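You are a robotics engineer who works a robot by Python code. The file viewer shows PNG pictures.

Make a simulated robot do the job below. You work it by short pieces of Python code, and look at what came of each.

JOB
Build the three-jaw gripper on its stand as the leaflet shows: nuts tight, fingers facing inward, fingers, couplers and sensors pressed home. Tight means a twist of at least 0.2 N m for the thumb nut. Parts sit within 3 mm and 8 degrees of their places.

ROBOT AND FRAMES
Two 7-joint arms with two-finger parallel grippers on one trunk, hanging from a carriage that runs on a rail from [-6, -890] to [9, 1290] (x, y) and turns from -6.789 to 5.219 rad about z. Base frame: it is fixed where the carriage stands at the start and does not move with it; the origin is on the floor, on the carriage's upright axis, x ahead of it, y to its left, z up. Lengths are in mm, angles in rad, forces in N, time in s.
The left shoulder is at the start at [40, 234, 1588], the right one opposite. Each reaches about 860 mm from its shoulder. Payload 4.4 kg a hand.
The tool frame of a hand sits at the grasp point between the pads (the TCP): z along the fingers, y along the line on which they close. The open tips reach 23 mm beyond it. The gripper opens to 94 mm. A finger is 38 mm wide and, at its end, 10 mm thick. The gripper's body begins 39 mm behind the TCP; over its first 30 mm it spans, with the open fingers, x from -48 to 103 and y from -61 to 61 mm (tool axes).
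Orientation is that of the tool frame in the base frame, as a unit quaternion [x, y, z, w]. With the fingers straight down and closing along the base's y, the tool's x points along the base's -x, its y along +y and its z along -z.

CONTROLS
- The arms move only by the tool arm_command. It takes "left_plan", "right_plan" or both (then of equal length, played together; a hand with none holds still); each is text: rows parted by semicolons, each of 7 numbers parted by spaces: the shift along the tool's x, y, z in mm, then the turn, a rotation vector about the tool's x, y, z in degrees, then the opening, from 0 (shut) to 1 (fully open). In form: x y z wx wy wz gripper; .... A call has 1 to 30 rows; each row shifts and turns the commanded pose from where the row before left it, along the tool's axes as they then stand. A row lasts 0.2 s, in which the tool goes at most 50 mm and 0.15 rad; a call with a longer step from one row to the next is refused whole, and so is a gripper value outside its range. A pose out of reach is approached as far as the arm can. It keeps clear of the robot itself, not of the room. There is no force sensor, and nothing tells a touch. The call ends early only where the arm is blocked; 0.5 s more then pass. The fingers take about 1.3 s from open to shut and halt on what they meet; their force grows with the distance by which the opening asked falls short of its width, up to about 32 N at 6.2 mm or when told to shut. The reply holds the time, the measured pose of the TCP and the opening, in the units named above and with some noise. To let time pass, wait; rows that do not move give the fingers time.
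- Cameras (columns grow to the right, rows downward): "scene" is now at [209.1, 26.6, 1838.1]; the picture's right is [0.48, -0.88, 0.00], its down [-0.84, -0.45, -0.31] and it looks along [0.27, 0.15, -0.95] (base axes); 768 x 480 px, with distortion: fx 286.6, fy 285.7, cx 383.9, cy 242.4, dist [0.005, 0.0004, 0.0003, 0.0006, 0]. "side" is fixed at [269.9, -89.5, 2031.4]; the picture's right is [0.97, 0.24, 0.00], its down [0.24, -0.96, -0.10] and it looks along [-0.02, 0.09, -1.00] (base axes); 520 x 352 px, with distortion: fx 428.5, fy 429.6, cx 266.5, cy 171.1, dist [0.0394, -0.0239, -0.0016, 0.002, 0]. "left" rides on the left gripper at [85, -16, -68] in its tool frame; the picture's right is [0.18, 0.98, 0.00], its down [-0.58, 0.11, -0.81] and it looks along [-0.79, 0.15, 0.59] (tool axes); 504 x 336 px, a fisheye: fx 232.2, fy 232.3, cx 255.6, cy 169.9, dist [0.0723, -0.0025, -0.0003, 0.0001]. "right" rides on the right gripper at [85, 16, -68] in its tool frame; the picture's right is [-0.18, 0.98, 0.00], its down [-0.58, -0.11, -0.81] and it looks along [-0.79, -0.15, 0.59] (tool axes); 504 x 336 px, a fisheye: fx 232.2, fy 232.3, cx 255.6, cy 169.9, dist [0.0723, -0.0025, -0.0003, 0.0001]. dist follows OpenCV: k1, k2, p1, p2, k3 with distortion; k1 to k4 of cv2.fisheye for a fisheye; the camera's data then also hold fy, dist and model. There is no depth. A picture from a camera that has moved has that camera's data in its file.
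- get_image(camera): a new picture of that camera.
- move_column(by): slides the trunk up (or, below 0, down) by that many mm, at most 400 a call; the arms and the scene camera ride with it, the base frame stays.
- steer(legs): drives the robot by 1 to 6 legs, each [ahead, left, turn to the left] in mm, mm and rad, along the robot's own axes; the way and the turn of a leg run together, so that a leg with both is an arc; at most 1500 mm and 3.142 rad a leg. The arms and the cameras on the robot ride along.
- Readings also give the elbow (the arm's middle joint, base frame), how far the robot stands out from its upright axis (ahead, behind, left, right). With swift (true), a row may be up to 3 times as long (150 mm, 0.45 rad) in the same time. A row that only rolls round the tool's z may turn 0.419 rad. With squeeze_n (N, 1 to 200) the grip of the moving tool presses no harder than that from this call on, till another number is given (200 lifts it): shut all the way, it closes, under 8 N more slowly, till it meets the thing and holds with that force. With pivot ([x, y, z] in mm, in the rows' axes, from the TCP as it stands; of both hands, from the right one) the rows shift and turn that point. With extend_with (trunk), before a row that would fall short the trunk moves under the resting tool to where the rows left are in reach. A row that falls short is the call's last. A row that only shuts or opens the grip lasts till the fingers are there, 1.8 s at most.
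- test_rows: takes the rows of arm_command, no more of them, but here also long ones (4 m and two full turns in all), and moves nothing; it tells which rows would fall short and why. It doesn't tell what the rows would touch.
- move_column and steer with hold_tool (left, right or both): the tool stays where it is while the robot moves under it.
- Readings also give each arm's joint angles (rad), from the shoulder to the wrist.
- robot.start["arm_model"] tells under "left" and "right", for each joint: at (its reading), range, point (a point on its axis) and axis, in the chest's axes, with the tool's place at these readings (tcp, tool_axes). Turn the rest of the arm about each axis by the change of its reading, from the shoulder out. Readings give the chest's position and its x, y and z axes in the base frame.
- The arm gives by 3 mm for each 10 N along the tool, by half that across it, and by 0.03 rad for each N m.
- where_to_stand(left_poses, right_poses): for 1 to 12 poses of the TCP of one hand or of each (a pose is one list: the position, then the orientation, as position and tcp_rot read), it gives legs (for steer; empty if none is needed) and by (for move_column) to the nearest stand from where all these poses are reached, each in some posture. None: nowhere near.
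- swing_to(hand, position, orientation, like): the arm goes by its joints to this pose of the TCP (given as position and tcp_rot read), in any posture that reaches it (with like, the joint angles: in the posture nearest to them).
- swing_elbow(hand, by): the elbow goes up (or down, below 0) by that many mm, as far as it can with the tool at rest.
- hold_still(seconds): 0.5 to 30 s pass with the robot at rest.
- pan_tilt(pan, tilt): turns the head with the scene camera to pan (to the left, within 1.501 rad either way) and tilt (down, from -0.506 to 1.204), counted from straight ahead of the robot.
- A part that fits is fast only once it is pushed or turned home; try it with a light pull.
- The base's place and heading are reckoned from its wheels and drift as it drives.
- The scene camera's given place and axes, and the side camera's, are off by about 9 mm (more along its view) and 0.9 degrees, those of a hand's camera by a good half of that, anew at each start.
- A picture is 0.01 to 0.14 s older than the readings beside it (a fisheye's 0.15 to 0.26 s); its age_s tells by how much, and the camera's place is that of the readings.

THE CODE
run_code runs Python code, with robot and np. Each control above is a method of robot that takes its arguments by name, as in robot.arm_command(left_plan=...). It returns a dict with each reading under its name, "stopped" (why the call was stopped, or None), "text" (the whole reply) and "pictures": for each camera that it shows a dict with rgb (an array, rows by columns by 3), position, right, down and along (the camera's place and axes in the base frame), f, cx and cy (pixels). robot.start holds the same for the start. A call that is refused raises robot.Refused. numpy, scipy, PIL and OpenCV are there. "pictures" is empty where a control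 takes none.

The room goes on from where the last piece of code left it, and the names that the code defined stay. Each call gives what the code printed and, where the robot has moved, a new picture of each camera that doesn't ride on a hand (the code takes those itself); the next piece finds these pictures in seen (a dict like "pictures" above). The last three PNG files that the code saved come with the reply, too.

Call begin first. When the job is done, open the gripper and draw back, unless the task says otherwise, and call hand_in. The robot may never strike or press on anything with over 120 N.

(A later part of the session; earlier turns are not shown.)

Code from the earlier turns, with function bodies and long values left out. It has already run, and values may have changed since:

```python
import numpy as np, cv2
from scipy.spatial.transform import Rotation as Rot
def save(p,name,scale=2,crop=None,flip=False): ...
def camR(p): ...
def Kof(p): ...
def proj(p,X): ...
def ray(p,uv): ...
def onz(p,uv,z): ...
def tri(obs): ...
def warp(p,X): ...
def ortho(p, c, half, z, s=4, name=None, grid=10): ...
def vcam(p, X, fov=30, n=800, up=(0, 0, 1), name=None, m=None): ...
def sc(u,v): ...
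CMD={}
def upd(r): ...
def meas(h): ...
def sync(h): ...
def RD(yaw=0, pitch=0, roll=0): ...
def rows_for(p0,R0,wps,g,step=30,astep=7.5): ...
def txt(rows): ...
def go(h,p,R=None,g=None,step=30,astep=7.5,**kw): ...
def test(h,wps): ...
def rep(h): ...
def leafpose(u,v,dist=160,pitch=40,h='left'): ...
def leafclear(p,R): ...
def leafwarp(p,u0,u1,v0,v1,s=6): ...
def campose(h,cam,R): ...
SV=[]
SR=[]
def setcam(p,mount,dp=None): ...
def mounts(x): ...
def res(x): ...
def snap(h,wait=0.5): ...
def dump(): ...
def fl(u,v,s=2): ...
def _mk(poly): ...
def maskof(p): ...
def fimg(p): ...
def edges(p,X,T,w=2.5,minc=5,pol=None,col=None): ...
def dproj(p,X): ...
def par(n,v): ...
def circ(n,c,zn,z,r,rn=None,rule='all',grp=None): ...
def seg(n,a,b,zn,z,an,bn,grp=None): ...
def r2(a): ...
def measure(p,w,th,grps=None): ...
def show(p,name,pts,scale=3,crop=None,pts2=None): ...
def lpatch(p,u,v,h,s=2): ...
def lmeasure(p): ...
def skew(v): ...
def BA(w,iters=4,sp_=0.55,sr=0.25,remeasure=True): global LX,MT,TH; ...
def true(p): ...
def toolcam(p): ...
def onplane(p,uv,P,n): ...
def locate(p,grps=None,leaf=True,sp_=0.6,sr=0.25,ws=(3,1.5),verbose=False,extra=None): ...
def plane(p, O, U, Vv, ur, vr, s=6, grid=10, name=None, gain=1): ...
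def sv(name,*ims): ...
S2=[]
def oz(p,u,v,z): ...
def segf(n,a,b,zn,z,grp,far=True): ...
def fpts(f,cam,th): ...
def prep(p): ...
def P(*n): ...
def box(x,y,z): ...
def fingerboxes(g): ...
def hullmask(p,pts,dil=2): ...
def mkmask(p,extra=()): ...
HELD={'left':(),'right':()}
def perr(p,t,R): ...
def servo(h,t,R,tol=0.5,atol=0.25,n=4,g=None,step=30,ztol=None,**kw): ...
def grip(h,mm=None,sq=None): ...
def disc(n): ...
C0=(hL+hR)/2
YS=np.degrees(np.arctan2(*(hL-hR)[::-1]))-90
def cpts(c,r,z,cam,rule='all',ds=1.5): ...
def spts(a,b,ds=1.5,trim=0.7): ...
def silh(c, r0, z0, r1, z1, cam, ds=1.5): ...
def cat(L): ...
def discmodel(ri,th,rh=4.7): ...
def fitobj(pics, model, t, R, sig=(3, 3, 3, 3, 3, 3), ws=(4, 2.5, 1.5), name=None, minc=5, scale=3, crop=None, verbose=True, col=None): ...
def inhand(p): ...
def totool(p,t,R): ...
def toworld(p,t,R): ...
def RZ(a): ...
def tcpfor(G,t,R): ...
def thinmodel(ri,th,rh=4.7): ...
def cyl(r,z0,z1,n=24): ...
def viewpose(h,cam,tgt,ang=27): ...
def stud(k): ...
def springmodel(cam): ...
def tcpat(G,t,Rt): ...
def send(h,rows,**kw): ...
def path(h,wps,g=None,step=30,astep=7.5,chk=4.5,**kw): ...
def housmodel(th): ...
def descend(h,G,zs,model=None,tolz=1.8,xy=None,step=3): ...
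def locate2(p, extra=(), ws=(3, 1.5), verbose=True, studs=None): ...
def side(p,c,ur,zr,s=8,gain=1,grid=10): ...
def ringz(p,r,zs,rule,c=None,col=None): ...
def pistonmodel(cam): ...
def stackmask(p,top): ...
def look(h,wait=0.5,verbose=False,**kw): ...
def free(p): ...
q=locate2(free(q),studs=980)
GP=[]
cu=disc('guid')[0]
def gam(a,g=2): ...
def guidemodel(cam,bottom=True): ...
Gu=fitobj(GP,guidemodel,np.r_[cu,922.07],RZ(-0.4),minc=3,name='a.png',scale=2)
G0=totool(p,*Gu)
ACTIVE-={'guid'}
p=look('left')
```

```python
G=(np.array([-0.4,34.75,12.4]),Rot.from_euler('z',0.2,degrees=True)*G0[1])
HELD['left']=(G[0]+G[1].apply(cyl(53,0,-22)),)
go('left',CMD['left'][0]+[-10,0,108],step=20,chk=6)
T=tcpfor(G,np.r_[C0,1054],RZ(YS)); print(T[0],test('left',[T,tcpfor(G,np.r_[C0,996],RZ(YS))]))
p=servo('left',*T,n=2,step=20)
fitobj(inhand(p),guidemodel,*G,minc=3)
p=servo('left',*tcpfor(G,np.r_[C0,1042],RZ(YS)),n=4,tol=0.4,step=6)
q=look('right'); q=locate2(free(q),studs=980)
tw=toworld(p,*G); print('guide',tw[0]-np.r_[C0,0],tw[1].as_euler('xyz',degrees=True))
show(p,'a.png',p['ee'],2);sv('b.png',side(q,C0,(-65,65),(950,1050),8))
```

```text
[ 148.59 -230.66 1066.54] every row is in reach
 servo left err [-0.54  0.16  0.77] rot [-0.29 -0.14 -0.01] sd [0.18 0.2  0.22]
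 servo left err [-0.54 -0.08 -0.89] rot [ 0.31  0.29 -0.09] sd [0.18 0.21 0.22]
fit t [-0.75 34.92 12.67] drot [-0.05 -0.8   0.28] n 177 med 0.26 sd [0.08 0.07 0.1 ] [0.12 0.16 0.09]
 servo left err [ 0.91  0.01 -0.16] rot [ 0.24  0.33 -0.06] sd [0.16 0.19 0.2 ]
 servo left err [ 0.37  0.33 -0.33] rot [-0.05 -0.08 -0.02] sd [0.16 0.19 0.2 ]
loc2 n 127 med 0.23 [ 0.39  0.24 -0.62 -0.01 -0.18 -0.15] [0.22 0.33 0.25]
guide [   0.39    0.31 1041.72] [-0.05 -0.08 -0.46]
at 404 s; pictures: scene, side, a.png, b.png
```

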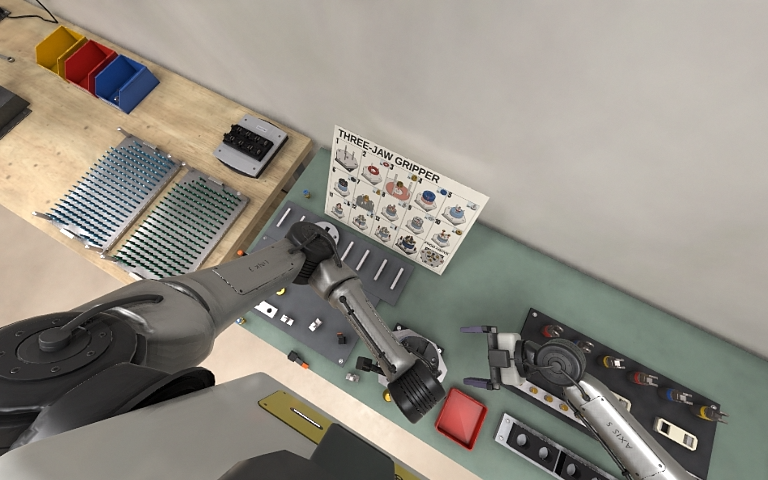

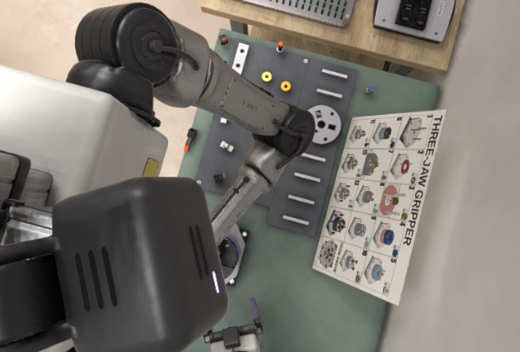

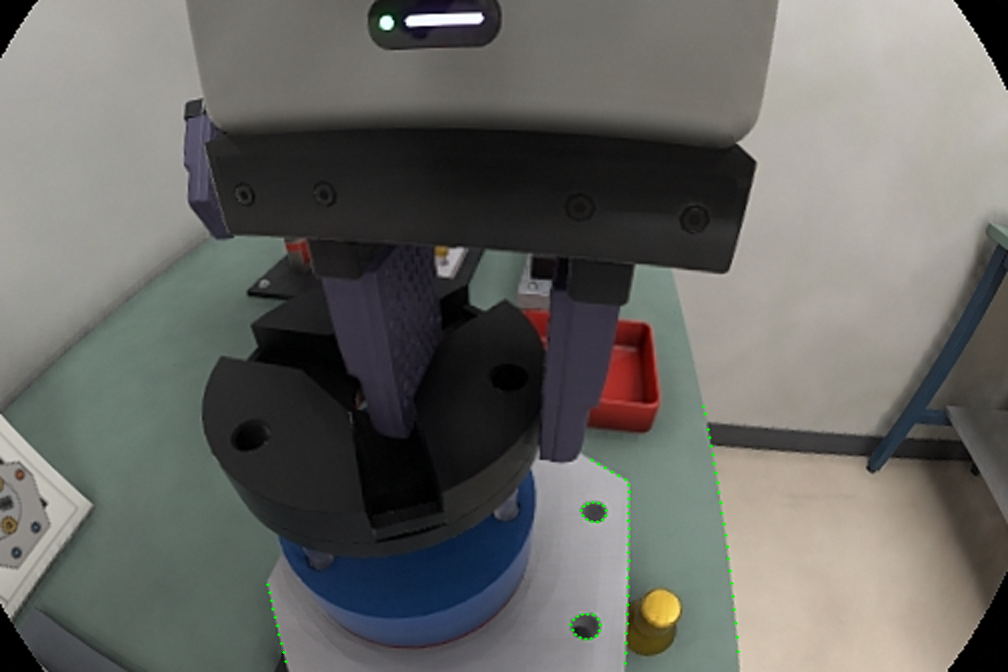

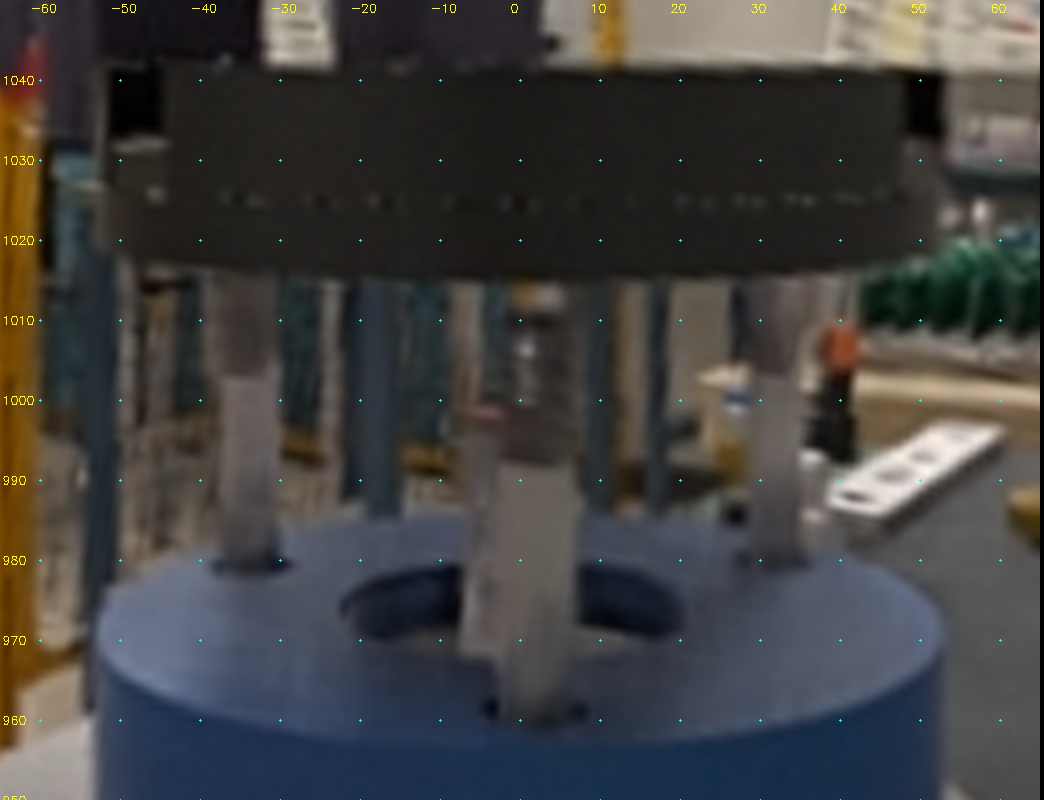

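```python
p=descend('left',G,[1032,1023,1014,1008,1003,998],None,step=2,tolz=1.6)
fitobj(inhand(p),guidemodel,*G,minc=3)
q=look('right'); q=locate2(free(q),studs=1000)
sv('a.png',gam(show(p,None,None,3,(180,0,420,200)),1.5),side(q,C0,(-60,60),(950,1030),7))
```

```text
aim 1032 obj [  -0.68    0.52 1033.47] [ 0.   -0.16 -0.42] lag 1.05
aim 1023 obj [  -0.64    0.41 1023.47] [ 0.01 -0.15 -0.51] lag 1.52
aim 1014 obj [  -0.31   -0.42 1014.43] [ 0.06 -0.07 -0.43] lag 1.99
aim 1008 obj [   0.37    0.13 1007.58] [-0.06 -0.15 -0.48] lag 1.53
aim 1003 obj [   0.38   -0.2  1007.52] [-0.02 -0.79 -0.36] lag 5.67
BLOCKED
fit t [-0.76 34.9  12.48] drot [ 0.25 -0.13  0.28] n 189 med 0.23 sd [0.07 0.06 0.1 ] [0.11 0.15 0.09]
loc2 n 73 med 0.12 [ 0.56  0.2  -0.6  -0.01 -0.13 -0.08] [0.22 0.36 0.25]
at 413 s; pictures: scene, side, a.png
```

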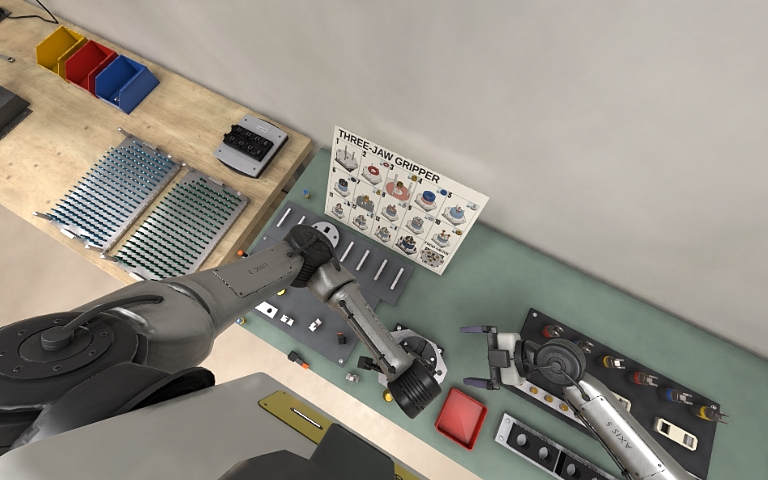

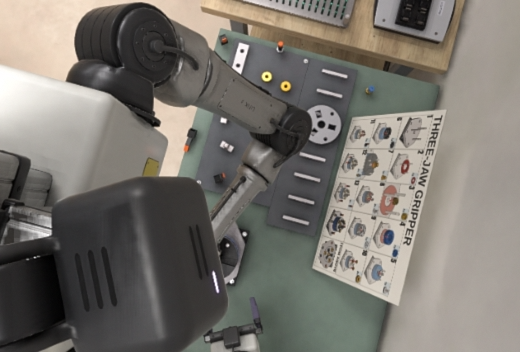

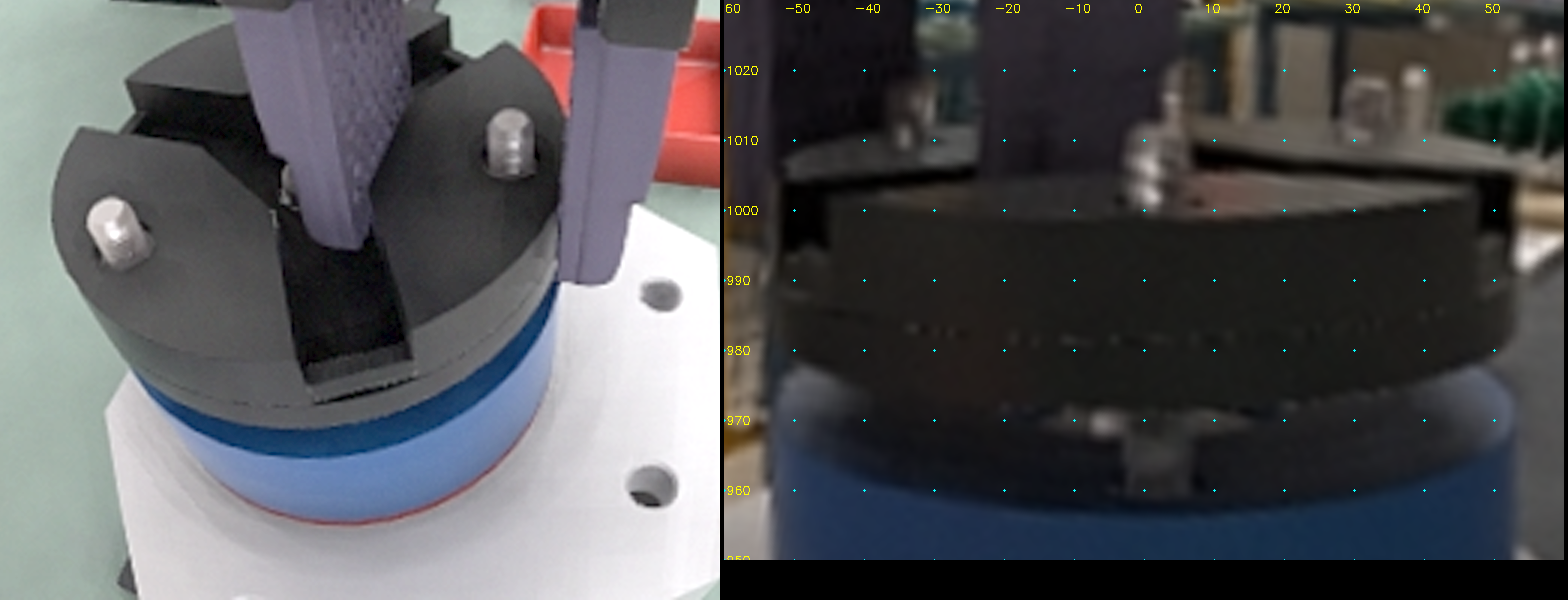

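```python
go('left',CMD['left'][0]+[0,0,5],step=2,chk=7)
for s in (10,5,2):
    grip('left',0,s)
    p=look('left'); 
    q=look('right'); q=locate2(free(q),studs=1003,verbose=False); print(s,p['t'],ringz(q,52,np.arange(990,1012,.2),'near'))
grip('left',40,200); HELD['left']=(); STACK=996.2
go('left',CMD['left'][0]+[0,0,45],step=8)
p=look('left');q=look('right'); q=locate2(free(q),studs=1000)
Gs=fitobj([free(p)],guidemodel,np.r_[C0,996.2],RZ(YS),minc=3)
print(ringz(q,52,np.arange(965,1012,.2),'near'))
sv('a.png',gam(show(p,None,None,3,(180,0,420,200)),1.5),side(q,C0,(-60,60),(950,1030),7))
```

```text
gap 34.7
10 [ 148.71 -231.34 1019.33] [(1006.8, 38), (1007.4, 37), (1008.4, 20), (1008.8, 18), (1009.8, 29), (1010.4, 28), (1010.8, 26)]
gap 34.7
5 [ 148.61 -231.2  1019.1 ] [(1007.0, 39), (1008.4, 20), (1009.4, 24), (1010.2, 27), (1010.8, 28)]
gap 34.7
2 [ 148.63 -231.08 1019.15] [(1005.0, 19), (1005.6, 15), (1006.4, 15), (1007.0, 14), (1007.6, 25), (1008.2, 25), (1008.6, 25), (1009.2, 27), (1009.6, 24), (1010.0, 26), (1011.0, 21), (1011.6, 18)]
gap 39.5
loc2 n 83 med 0.14 [ 0.45  0.24 -0.62  0.   -0.18 -0.16] [0.24 0.35 0.25]
fit t [ 183.64 -231.51  995.81] drot [-0.37  0.08 -0.57] n 241 med 0.23 sd [0.06 0.08 0.16] [0.22 0.17 0.1 ]
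[(974.6, 32), (996.2, 49), (996.6, 46), (998.2, 22), (999.0, 26), (999.6, 29), (1000.4, 33), (1001.0, 34), (1001.4, 28), (1001.8, 27), (1002.4, 27), (1003.4, 31), (1004.2, 16), (1004.6, 12), (1005.8, 29), (1006.4, 27), (1006.8, 23), (1008.0, 15), (1008.6, 12), (1009.0, 14), (1009.4, 13), (1010.0, 14), (1010.8, 16), (1011.6, 17)]
at 424 s; pictures: scene, side, a.png
```

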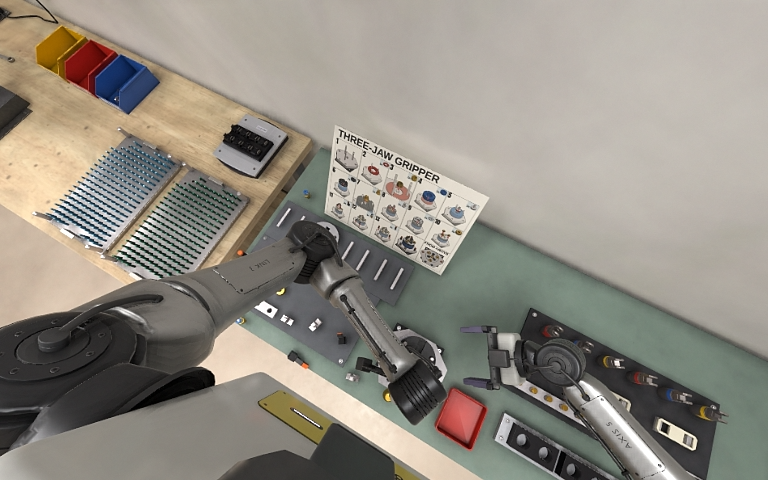

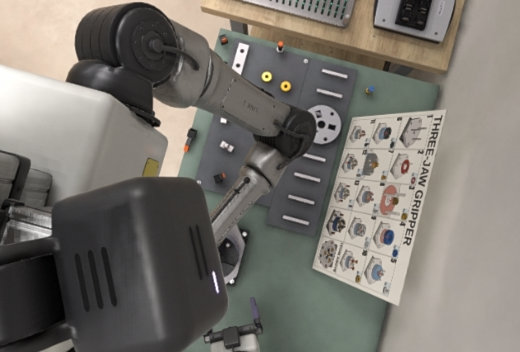

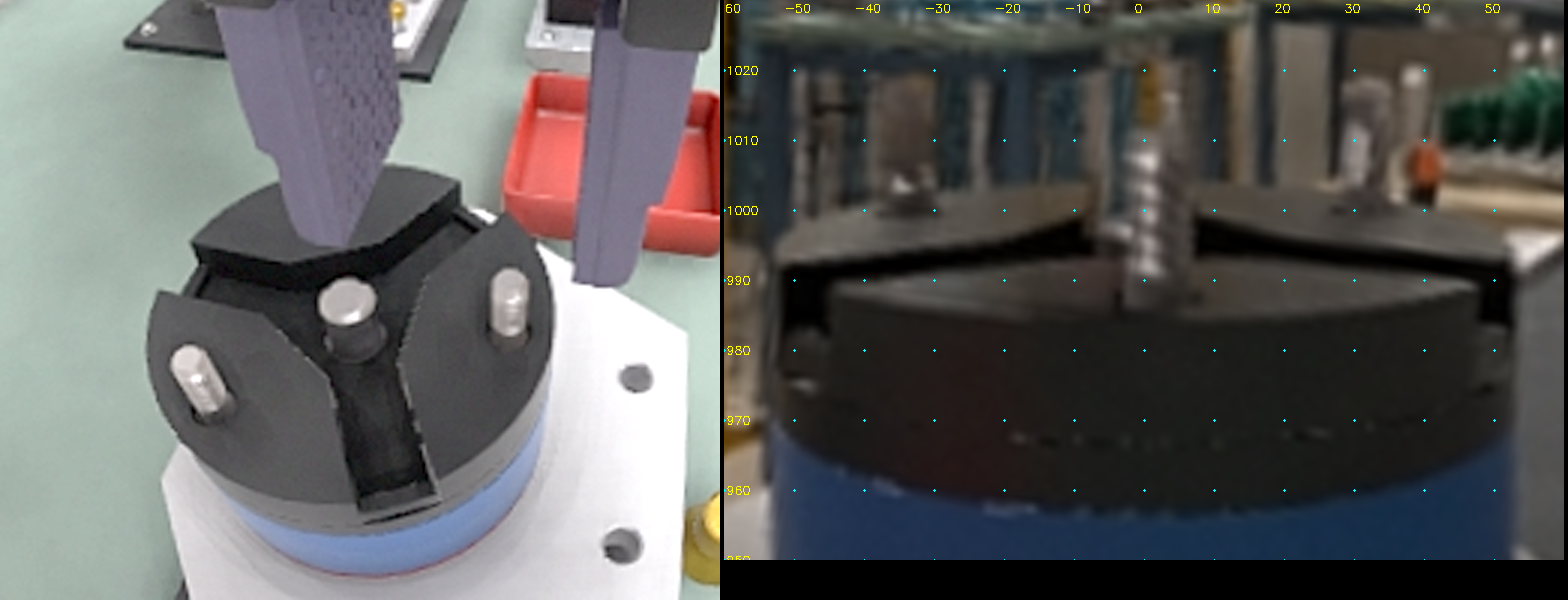

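```python
wp=[((110,-200,1060),RD(-90)),((50,-190,1000),RD(-90)),((50,-200,990),RD(-45)),((55,-210,975),RD(0)),((55,-210,920),RD(0))]
print(test('left',wp))
```

```text
every row is in reach
at 424 s; pictures: scene, side
```

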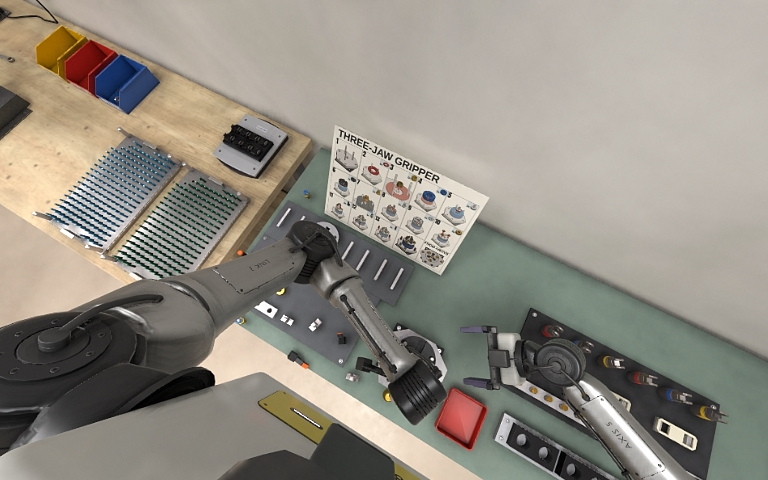

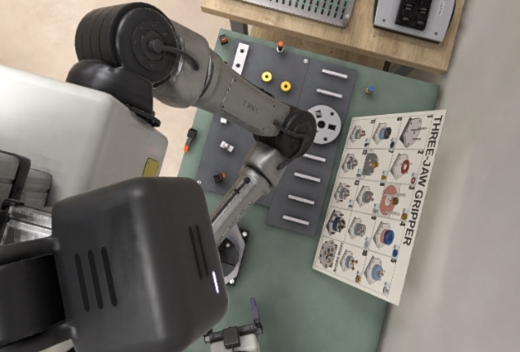

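```python
go('left',(60,-190,1055),RD(-90),g=0.6)
CP=[]
for w in [((45,-185,985),RD(-90)),((45,-200,980),RD(-45)),((50,-210,970),RD(0))]:
    go('left',*w); CP.append(look('left',verbose=True)); rep('left')
Xc=tri([(SV[11],fl(621,414)),(S2[4],fl(724,617)),(SR[13],fl(305,556))]);print(Xc)
sv('a.png',*[side(p,Xc[0],(-25,25),(860,935),9) for p in CP]); save(CP[2],'b.png',flip=True)
```

```text
loc left 198 n 99 leaf 0 med 0.16 dp [ 0.5   0.23 -1.39  0.06 -0.07  0.15] sd [0.15 0.16 0.15]
left pos [  44.9 -185.1  984.7] err [-0.1 -0.1 -0.3] rot err [-0.16  0.16 -0.16] gap 56.9 q [0.499, 0.168, -2.059, 2.035, 0.363, -1.639, 0.546] chest z 1488.1
loc left 199 n 95 leaf 3 med 0.13 dp [-0.04  0.34 -0.82 -0.18  0.29  0.06] sd [0.18 0.18 0.19]
left pos [  46.  -198.9  981.1] err [1.  1.1 1.1] rot err [-0.09 -0.21 -0.03] gap 56.9 q [0.271, 0.216, -1.826, 1.99, 0.208, -1.712, 1.068] chest z 1488.1
loc left 200 n 60 leaf 0 med 0.14 dp [-0.59  0.92 -0.38  0.05  0.    0.04] sd [0.26 0.15 0.25]
left pos [  50.7 -210.2  970.9] err [ 0.7 -0.2  0.9] rot err [-0.23 -0.11  0.  ] gap 56.9 q [0.051, 0.22, -1.59, 1.939, 0.045, -1.714, 1.599] chest z 1486.9
(array([  66.1 , -224.76,  912.16]), array([0.64, 0.17, 0.47]))
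at 432 s; pictures: scene, side, a.png, b.png
```

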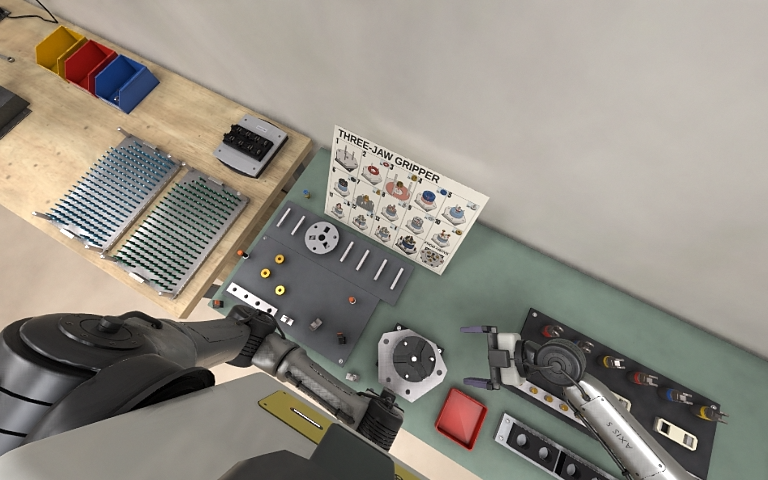

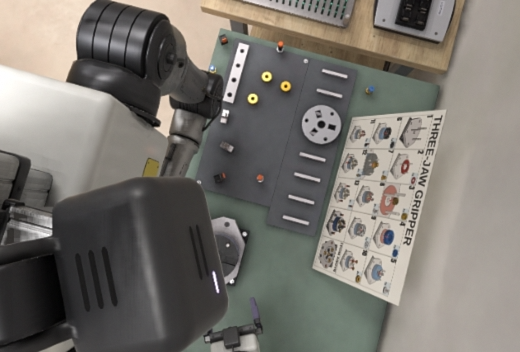

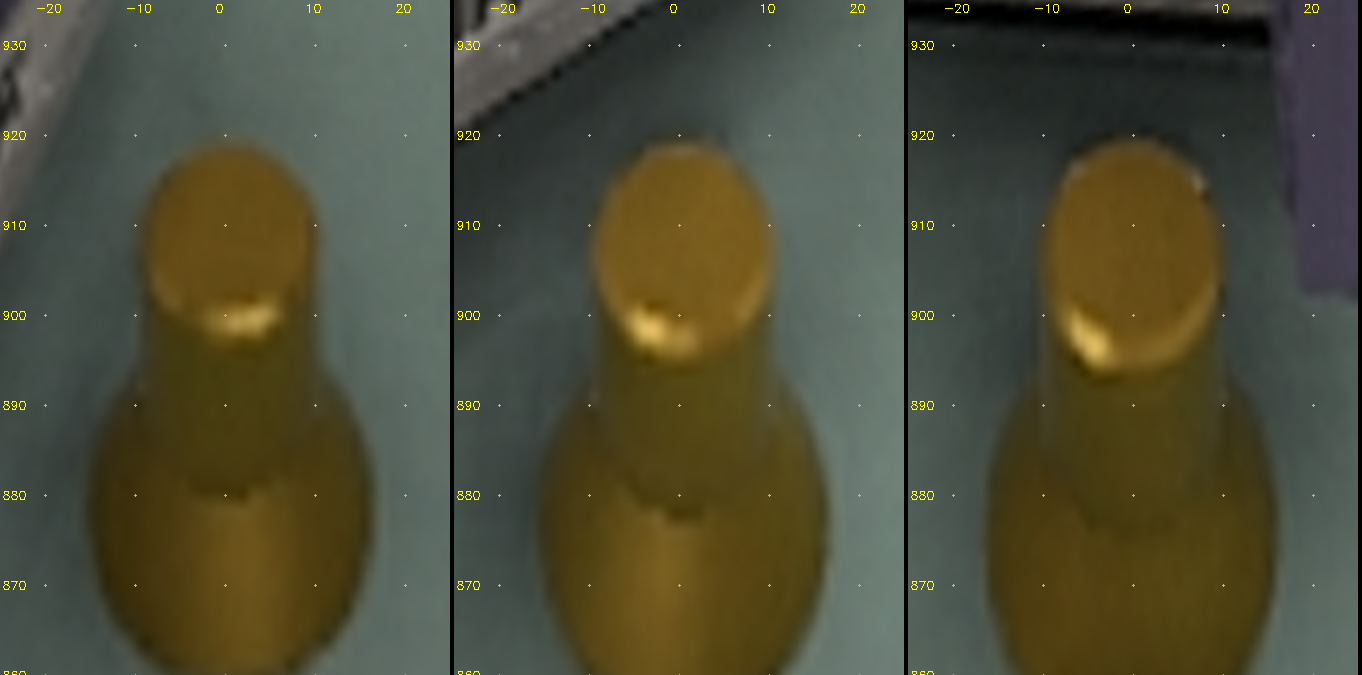

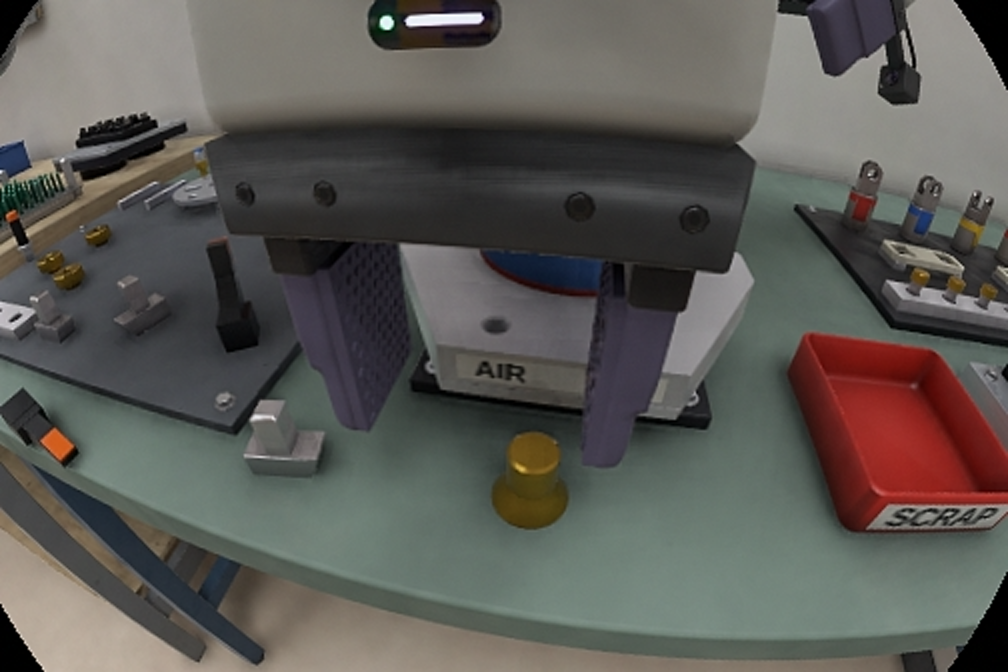

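```python
def conemodel(H=30,rb=16):
    def m(cam):
        L=[cpts((0,0),8.8,0,cam,'far',1.0),cpts((0,0),rb,-H,cam,'near',1.2)]+silh((0,0),9.8,-12,9.8,-2,cam,1.0)
        return cat(L)
    return m
for H in (28,30,31,32): Cn=fitobj(CP+[free(SV[11]) if 'gmask' in SV[11] else SV[11]],conemodel(H),[66,-225,910],RZ(0),sig=(3,3,3,.01,.01,.01),col=(.6,0,-.8))
Cn=fitobj(CP+[SV[11]],conemodel(30),[66,-225,910],RZ(0),sig=(3,3,3,.01,.01,.01),name='a.png',scale=6,col=(.6,0,-.8))
```

```text
fit t [  65.09 -224.65  909.79] drot [0. 0. 0.] n 347 med 0.31 sd [0.07 0.06 0.11] [0.01 0.01 0.01]
fit t [  65.15 -224.82  910.47] drot [-0. -0. -0.] n 347 med 0.25 sd [0.06 0.06 0.11] [0.01 0.01 0.01]
fit t [  65.28 -224.85  911.07] drot [-0. -0. -0.] n 348 med 0.38 sd [0.06 0.06 0.13] [0.01 0.01 0.01]
fit t [  65.17 -224.8   912.57] drot [-0.  0.  0.] n 317 med 0.27 sd [0.07 0.06 0.14] [0.01 0.01 0.01]
fit t [  65.15 -224.82  910.47] drot [-0. -0. -0.] n 347 med 0.25 sd [0.06 0.06 0.11] [0.01 0.01 0.01]
at 432 s; pictures: a.png
```

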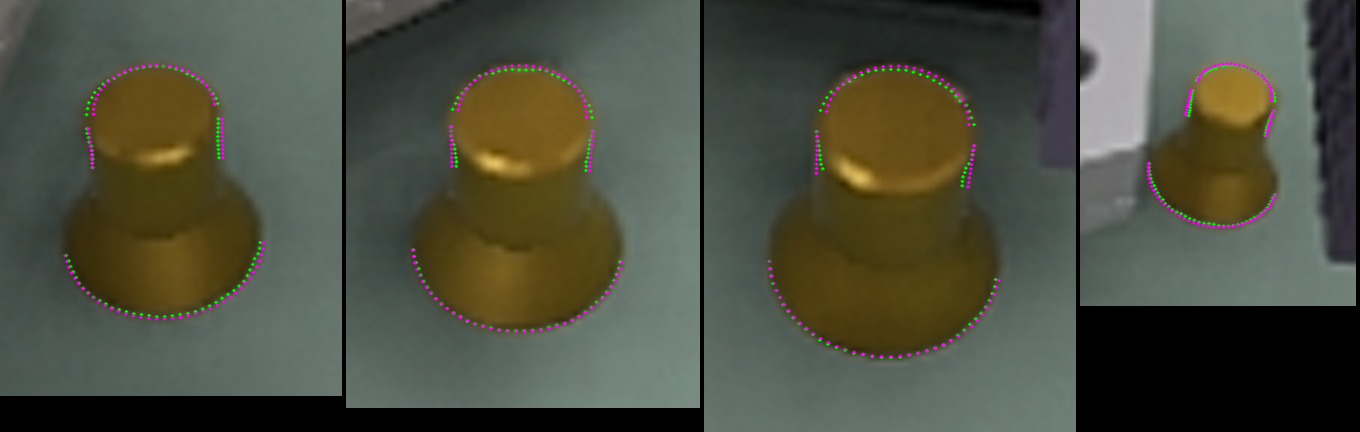

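```python
grip('left',32,200)
cc=Cn[0]
p=servo('left',(cc[0]-5,cc[1],950),RD(0),n=2)
p=servo('left',(cc[0]-5,cc[1],920.5),RD(0),n=2,step=6)
G0=totool(p,*Cn); print(G0[0])
cm=conemodel(30)
Gb=fitobj(inhand(p),cm,*G0,sig=(2,2,.3,.01,.01,.01),col=(.6,0,-.8),ws=(2.5,1.5))
grip('left',0,25)
go('left',CMD['left'][0]+[-3,0,50],step=10)
p=look('left')
G=fitobj(inhand(p),cm,*G0,sig=(2,2,.3,.01,.01,.01),col=(.6,0,-.8),ws=(2.5,1.5),name='a.png',scale=6)
save(p,'b.png',flip=True)
```

```text
gap 31.5
 servo left err [-0.13 -0.43 -0.75] rot [-0.17 -0.15 -0.01] sd [0.35 0.16 0.27]
 servo left err [ 1.21 -0.57 -0.15] rot [-0.1  -0.11  0.03] sd [0.41 0.17 0.32]
 servo left err [ 1.37 -0.29 -0.04] rot [-0.12 -0.12 -0.06] sd [0. 0. 0.]
 servo left err [ 0.03 -0.23  2.71] rot [ 0.34  0.1  -0.01] sd [0. 0. 0.]
[-5.    0.15 12.73]
fit t [-6.67 -0.8  12.4 ] drot [-0.  0.  0.] n 77 med 0.17 sd [0.19 0.08 0.2 ] [0.01 0.01 0.01]
gap 19.1
fit t [-6.68  0.29 12.42] drot [0. 0. 0.] n 31 med 0.13 sd [0.22 0.18 0.25] [0.01 0.01 0.01]
at 442 s; pictures: scene, side, a.png, b.png
```

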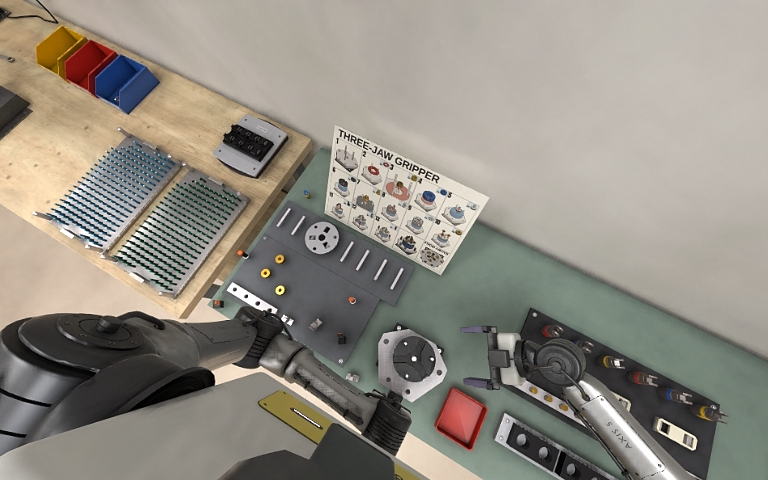

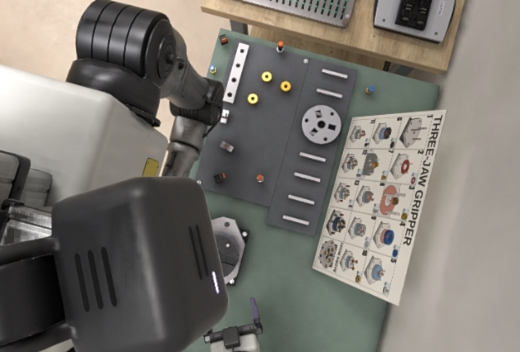

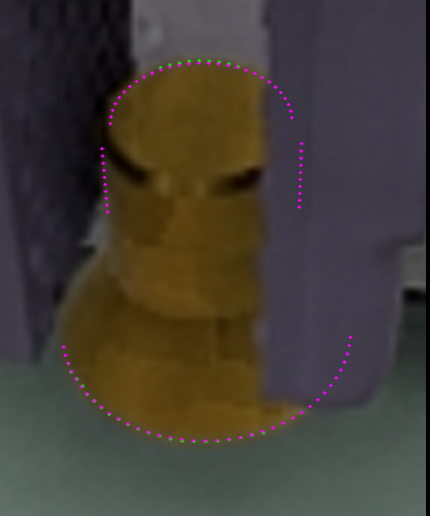

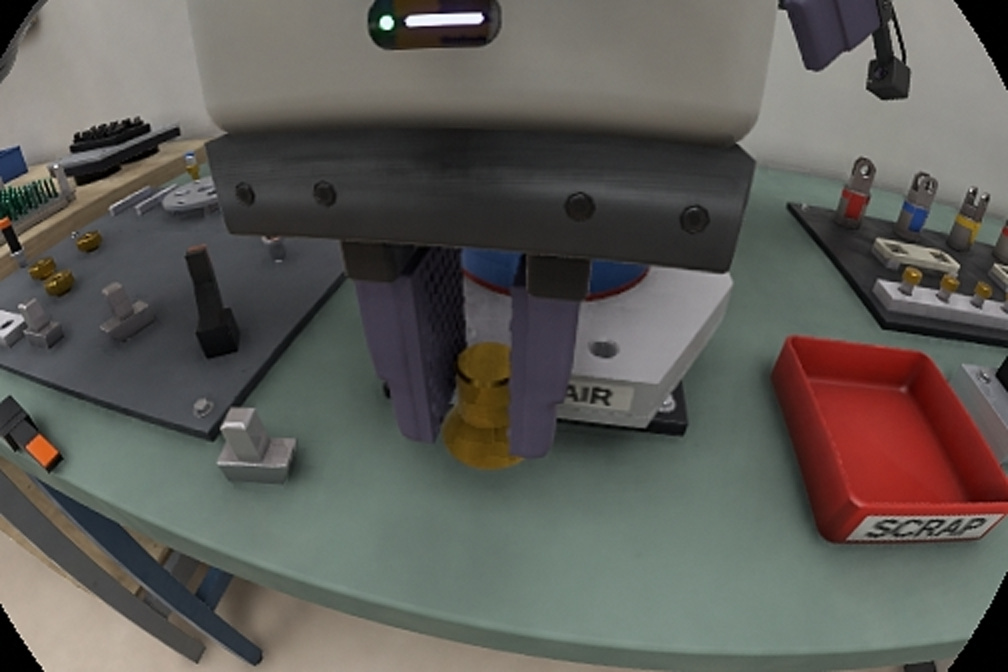

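```python
HELD['left']=(G[0]+G[1].apply(cyl(17,0,-30)),)
wp=[((65,-225,1030),RD(0)),((95,-228,1072),RD(-20)),((150,-228,1072),RD(-60)),((183,-225,1072),RD(-90))]
print(test('left',wp))
path('left',wp,step=20)
Rt=RD(-90)
p=servo('left',*tcpat(G,np.r_[C0,1034],Rt),n=3,tol=0.4,step=8)
G=fitobj(inhand(p),cm,*G,sig=(2,2,.3,.01,.01,.01),col=(.6,0,-.8),ws=(2.5,1.5))
q=look('right'); q=locate2(free(q),studs=1000)
tw=toworld(p,*G); print(tw[0]-np.r_[C0,0])
fitobj([free(p),q],cm,*tw,sig=(2,2,2,.01,.01,.01),col=(.6,0,-.8),ws=(2,1.2),name='b.png',scale=8)
sv('a.png',gam(show(p,None,None,4,(170,10,350,170)),1.3),side(q,C0,(-40,40),(975,1045),10))
```

```text
every row is in reach
 servo left err [-0.46  1.54  1.67] rot [ 0.17 -0.03  0.07] sd [0.15 0.19 0.18]
 servo left err [-0.43 -0.03 -0.06] rot [ 0.15 -0.03  0.07] sd [0.15 0.19 0.18]
 servo left err [-0.34 -0.05 -0.04] rot [ 0.16 -0.05  0.09] sd [0.15 0.19 0.18]
fit t [-6.44  0.08 12.16] drot [0. 0. 0.] n 31 med 0.23 sd [0.23 0.22 0.25] [0.01 0.01 0.01]
loc2 n 85 med 0.20 [ 0.35  0.23 -0.6   0.01 -0.2  -0.16] [0.23 0.36 0.25]
[  -0.53    0.23 1034.2 ]
fit t [ 183.23 -230.41 1034.91] drot [-0. -0.  0.] n 87 med 0.26 sd [0.18 0.11 0.09] [0.01 0.01 0.01]
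at 450 s; pictures: scene, side, b.png, a.png
```

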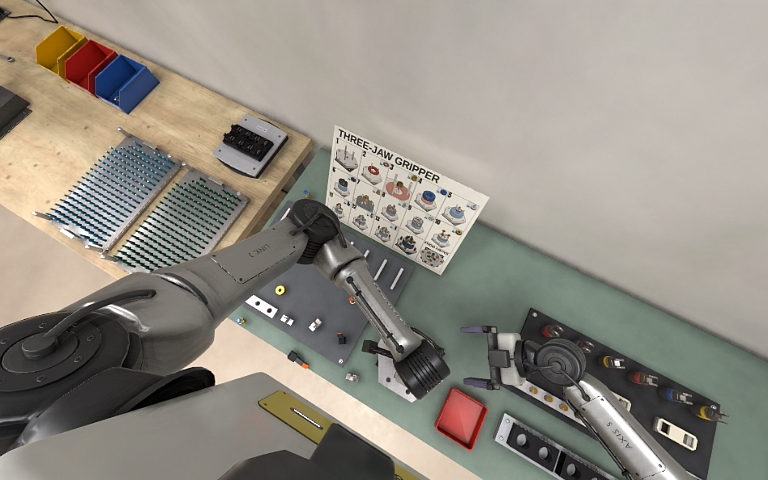

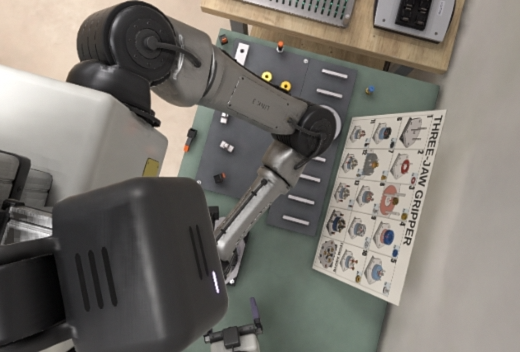

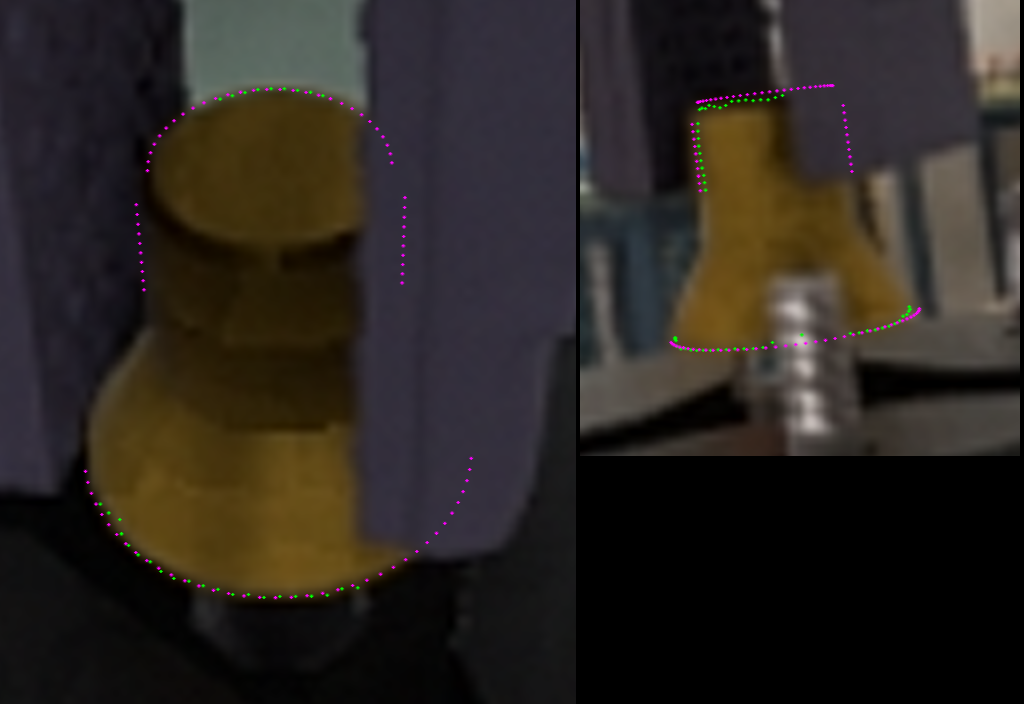

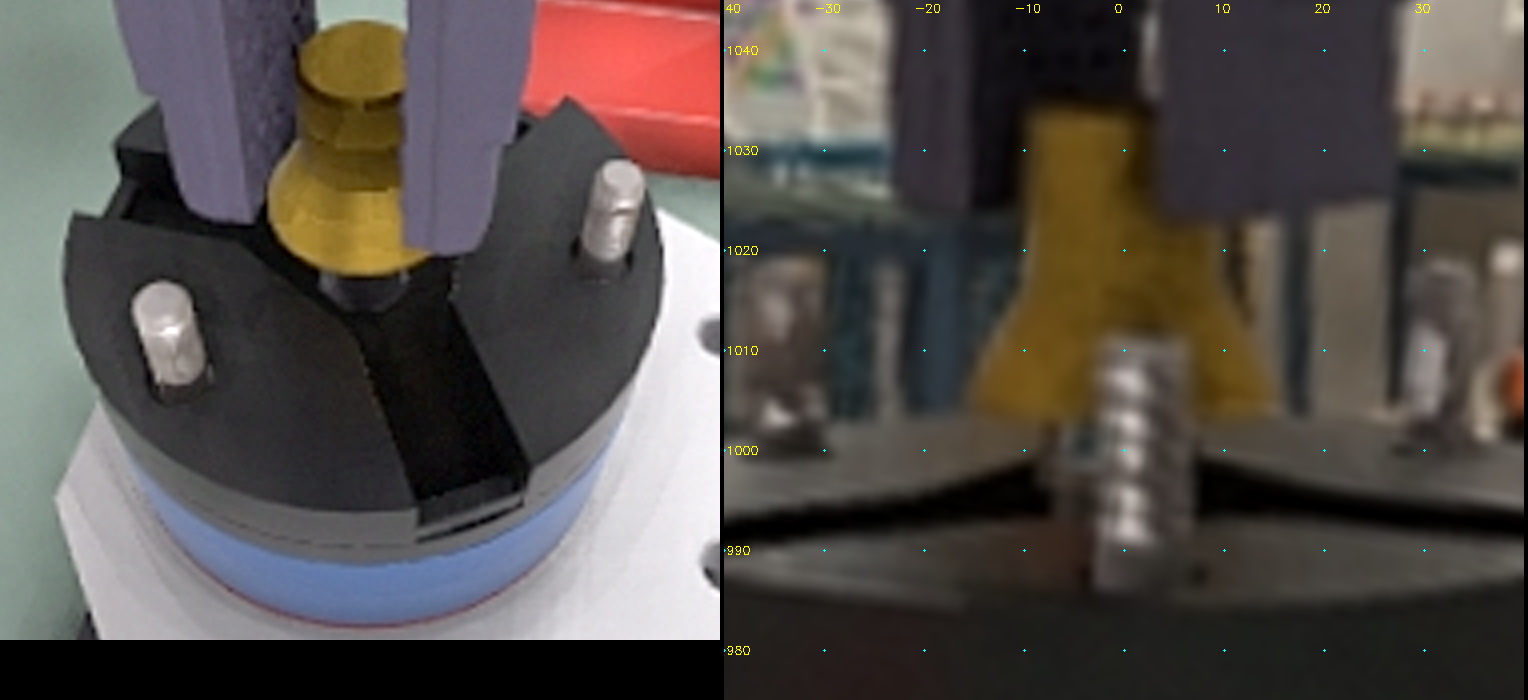

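```python
G=(np.array([-6.1,0.3,11.8]),G[1])
p=descend('left',G,[1030,1024,1018,1014,1011],None,step=2,tolz=1.5)
fitobj(inhand(p),cm,*G,sig=(2,2,2,.01,.01,.01),col=(.6,0,-.8),ws=(2.5,1.5))
q=look('right'); q=locate2(free(q),studs=1000)
sv('a.png',gam(show(p,None,None,4,(170,10,350,170)),1.3),side(q,C0,(-40,40),(975,1045),10))
```

```text
aim 1030 obj [   0.62    0.02 1029.79] [ -0.27   0.11 -89.89] lag -0.23
aim 1024 obj [   0.67    0.09 1023.89] [ -0.31   0.   -89.87] lag -0.36
aim 1018 obj [  -0.2    -0.6  1018.13] [ -0.3    0.02 -89.88] lag -0.22
aim 1014 obj [  -0.31   -0.06 1013.85] [ -0.24  -0.1  -89.9 ] lag -0.38
aim 1011 obj [  -0.29   -0.24 1012.17] [ -0.24   0.03 -89.84] lag 0.8
fit t [-6.12  0.53 11.86] drot [-0.  0. -0.] n 15 med 0.14 sd [0.54 0.48 0.46] [0.01 0.01 0.01]
loc2 n 85 med 0.12 [ 0.49  0.12 -0.59 -0.02 -0.15 -0.14] [0.23 0.35 0.25]
at 457 s; pictures: scene, side, a.png
```

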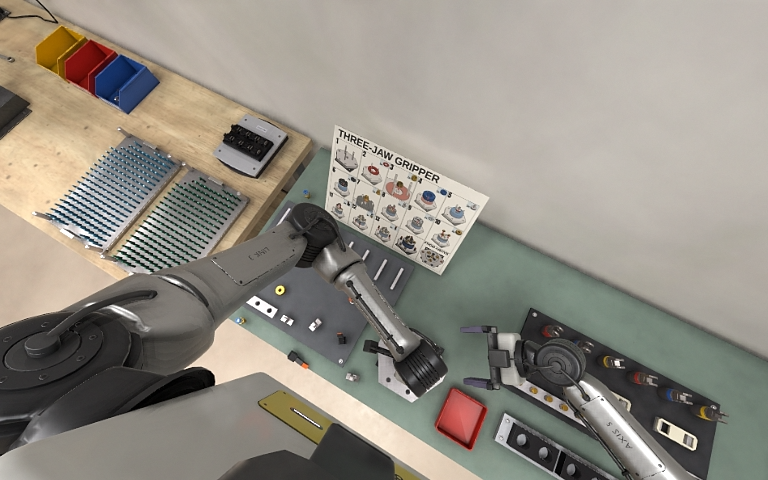

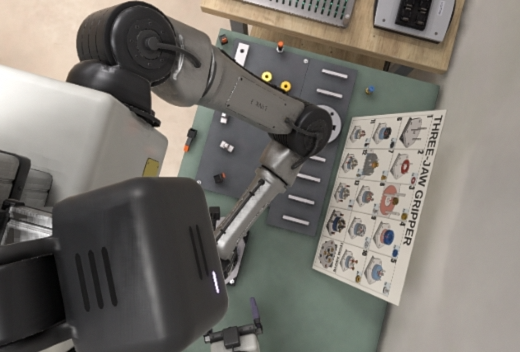

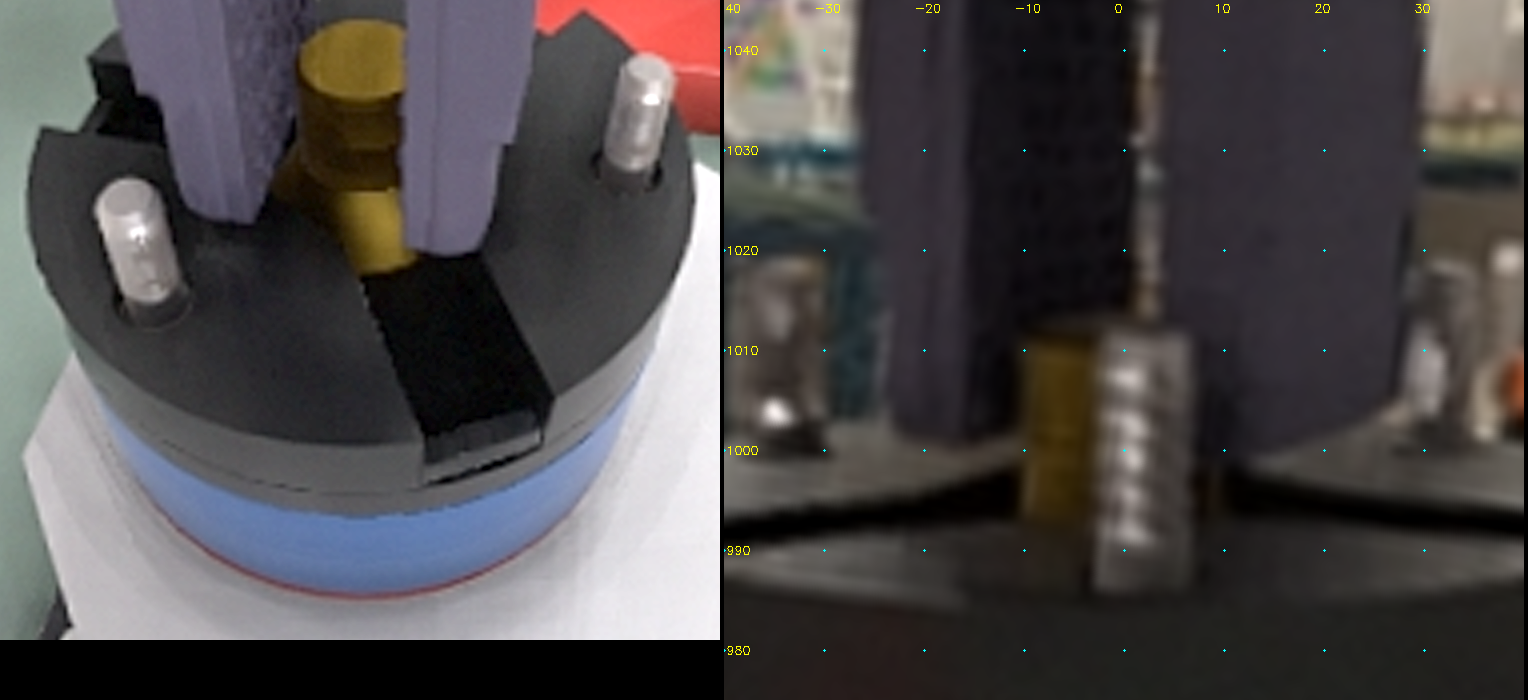

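```python
go('left',CMD['left'][0]+[0,0,-2],step=1,chk=7); p=look('left'); print(toworld(p,*G)[0])
go('left',CMD['left'][0]+[0,0,3],step=1,chk=7)
grip('left',27,200); HELD['left']=()
go('left',CMD['left'][0]+[0,0,40],step=10)
p=look('left'); pA=p
go('left',(150,-60,1050),RD(-90),g=1)
JP=[]
for w in [((130,48,975),RD(-90,0)),((130,45,972),RD(-90,-15)),((150,50,972),RD(-180,-15)),((118,60,975),RD(-100,30))]:
    go('left',*w); JP.append(look('left',verbose=True))
save(gam(pA['rgb'],1.3),'a.png',4,(170,0,350,150),flip=True)
sv('b.png',ortho(JP[1],(125,47),28,901,12),ortho(JP[2],(125,47),28,901,12))
save(JP[3],'c.png',3,(0,0,504,200),flip=True)
```

```text
[ 182.97 -231.6  1012.14]
gap 26.8
loc left 219 n 39 leaf 0 med 0.2 dp [ 0.25  0.05 -0.88  0.02  0.09 -0.02] sd [0.32 0.41 0.25]
loc left 220 n 41 leaf 2 med 0.13 dp [-0.12 -0.24 -0.58  0.04  0.25 -0.02] sd [0.21 0.33 0.25]
loc left 221 n 229 leaf 0 med 0.12 dp [-0.01  0.03  0.06  0.06 -0.01  0.07] sd [0.12 0.22 0.08]
loc left 222 n 22 leaf 0 med 0.15 dp [ 0.33 -0.   -0.21  0.07 -0.04  0.1 ] sd [0.29 0.6  0.43]
at 474 s; pictures: scene, side, a.png, b.png, c.png
```

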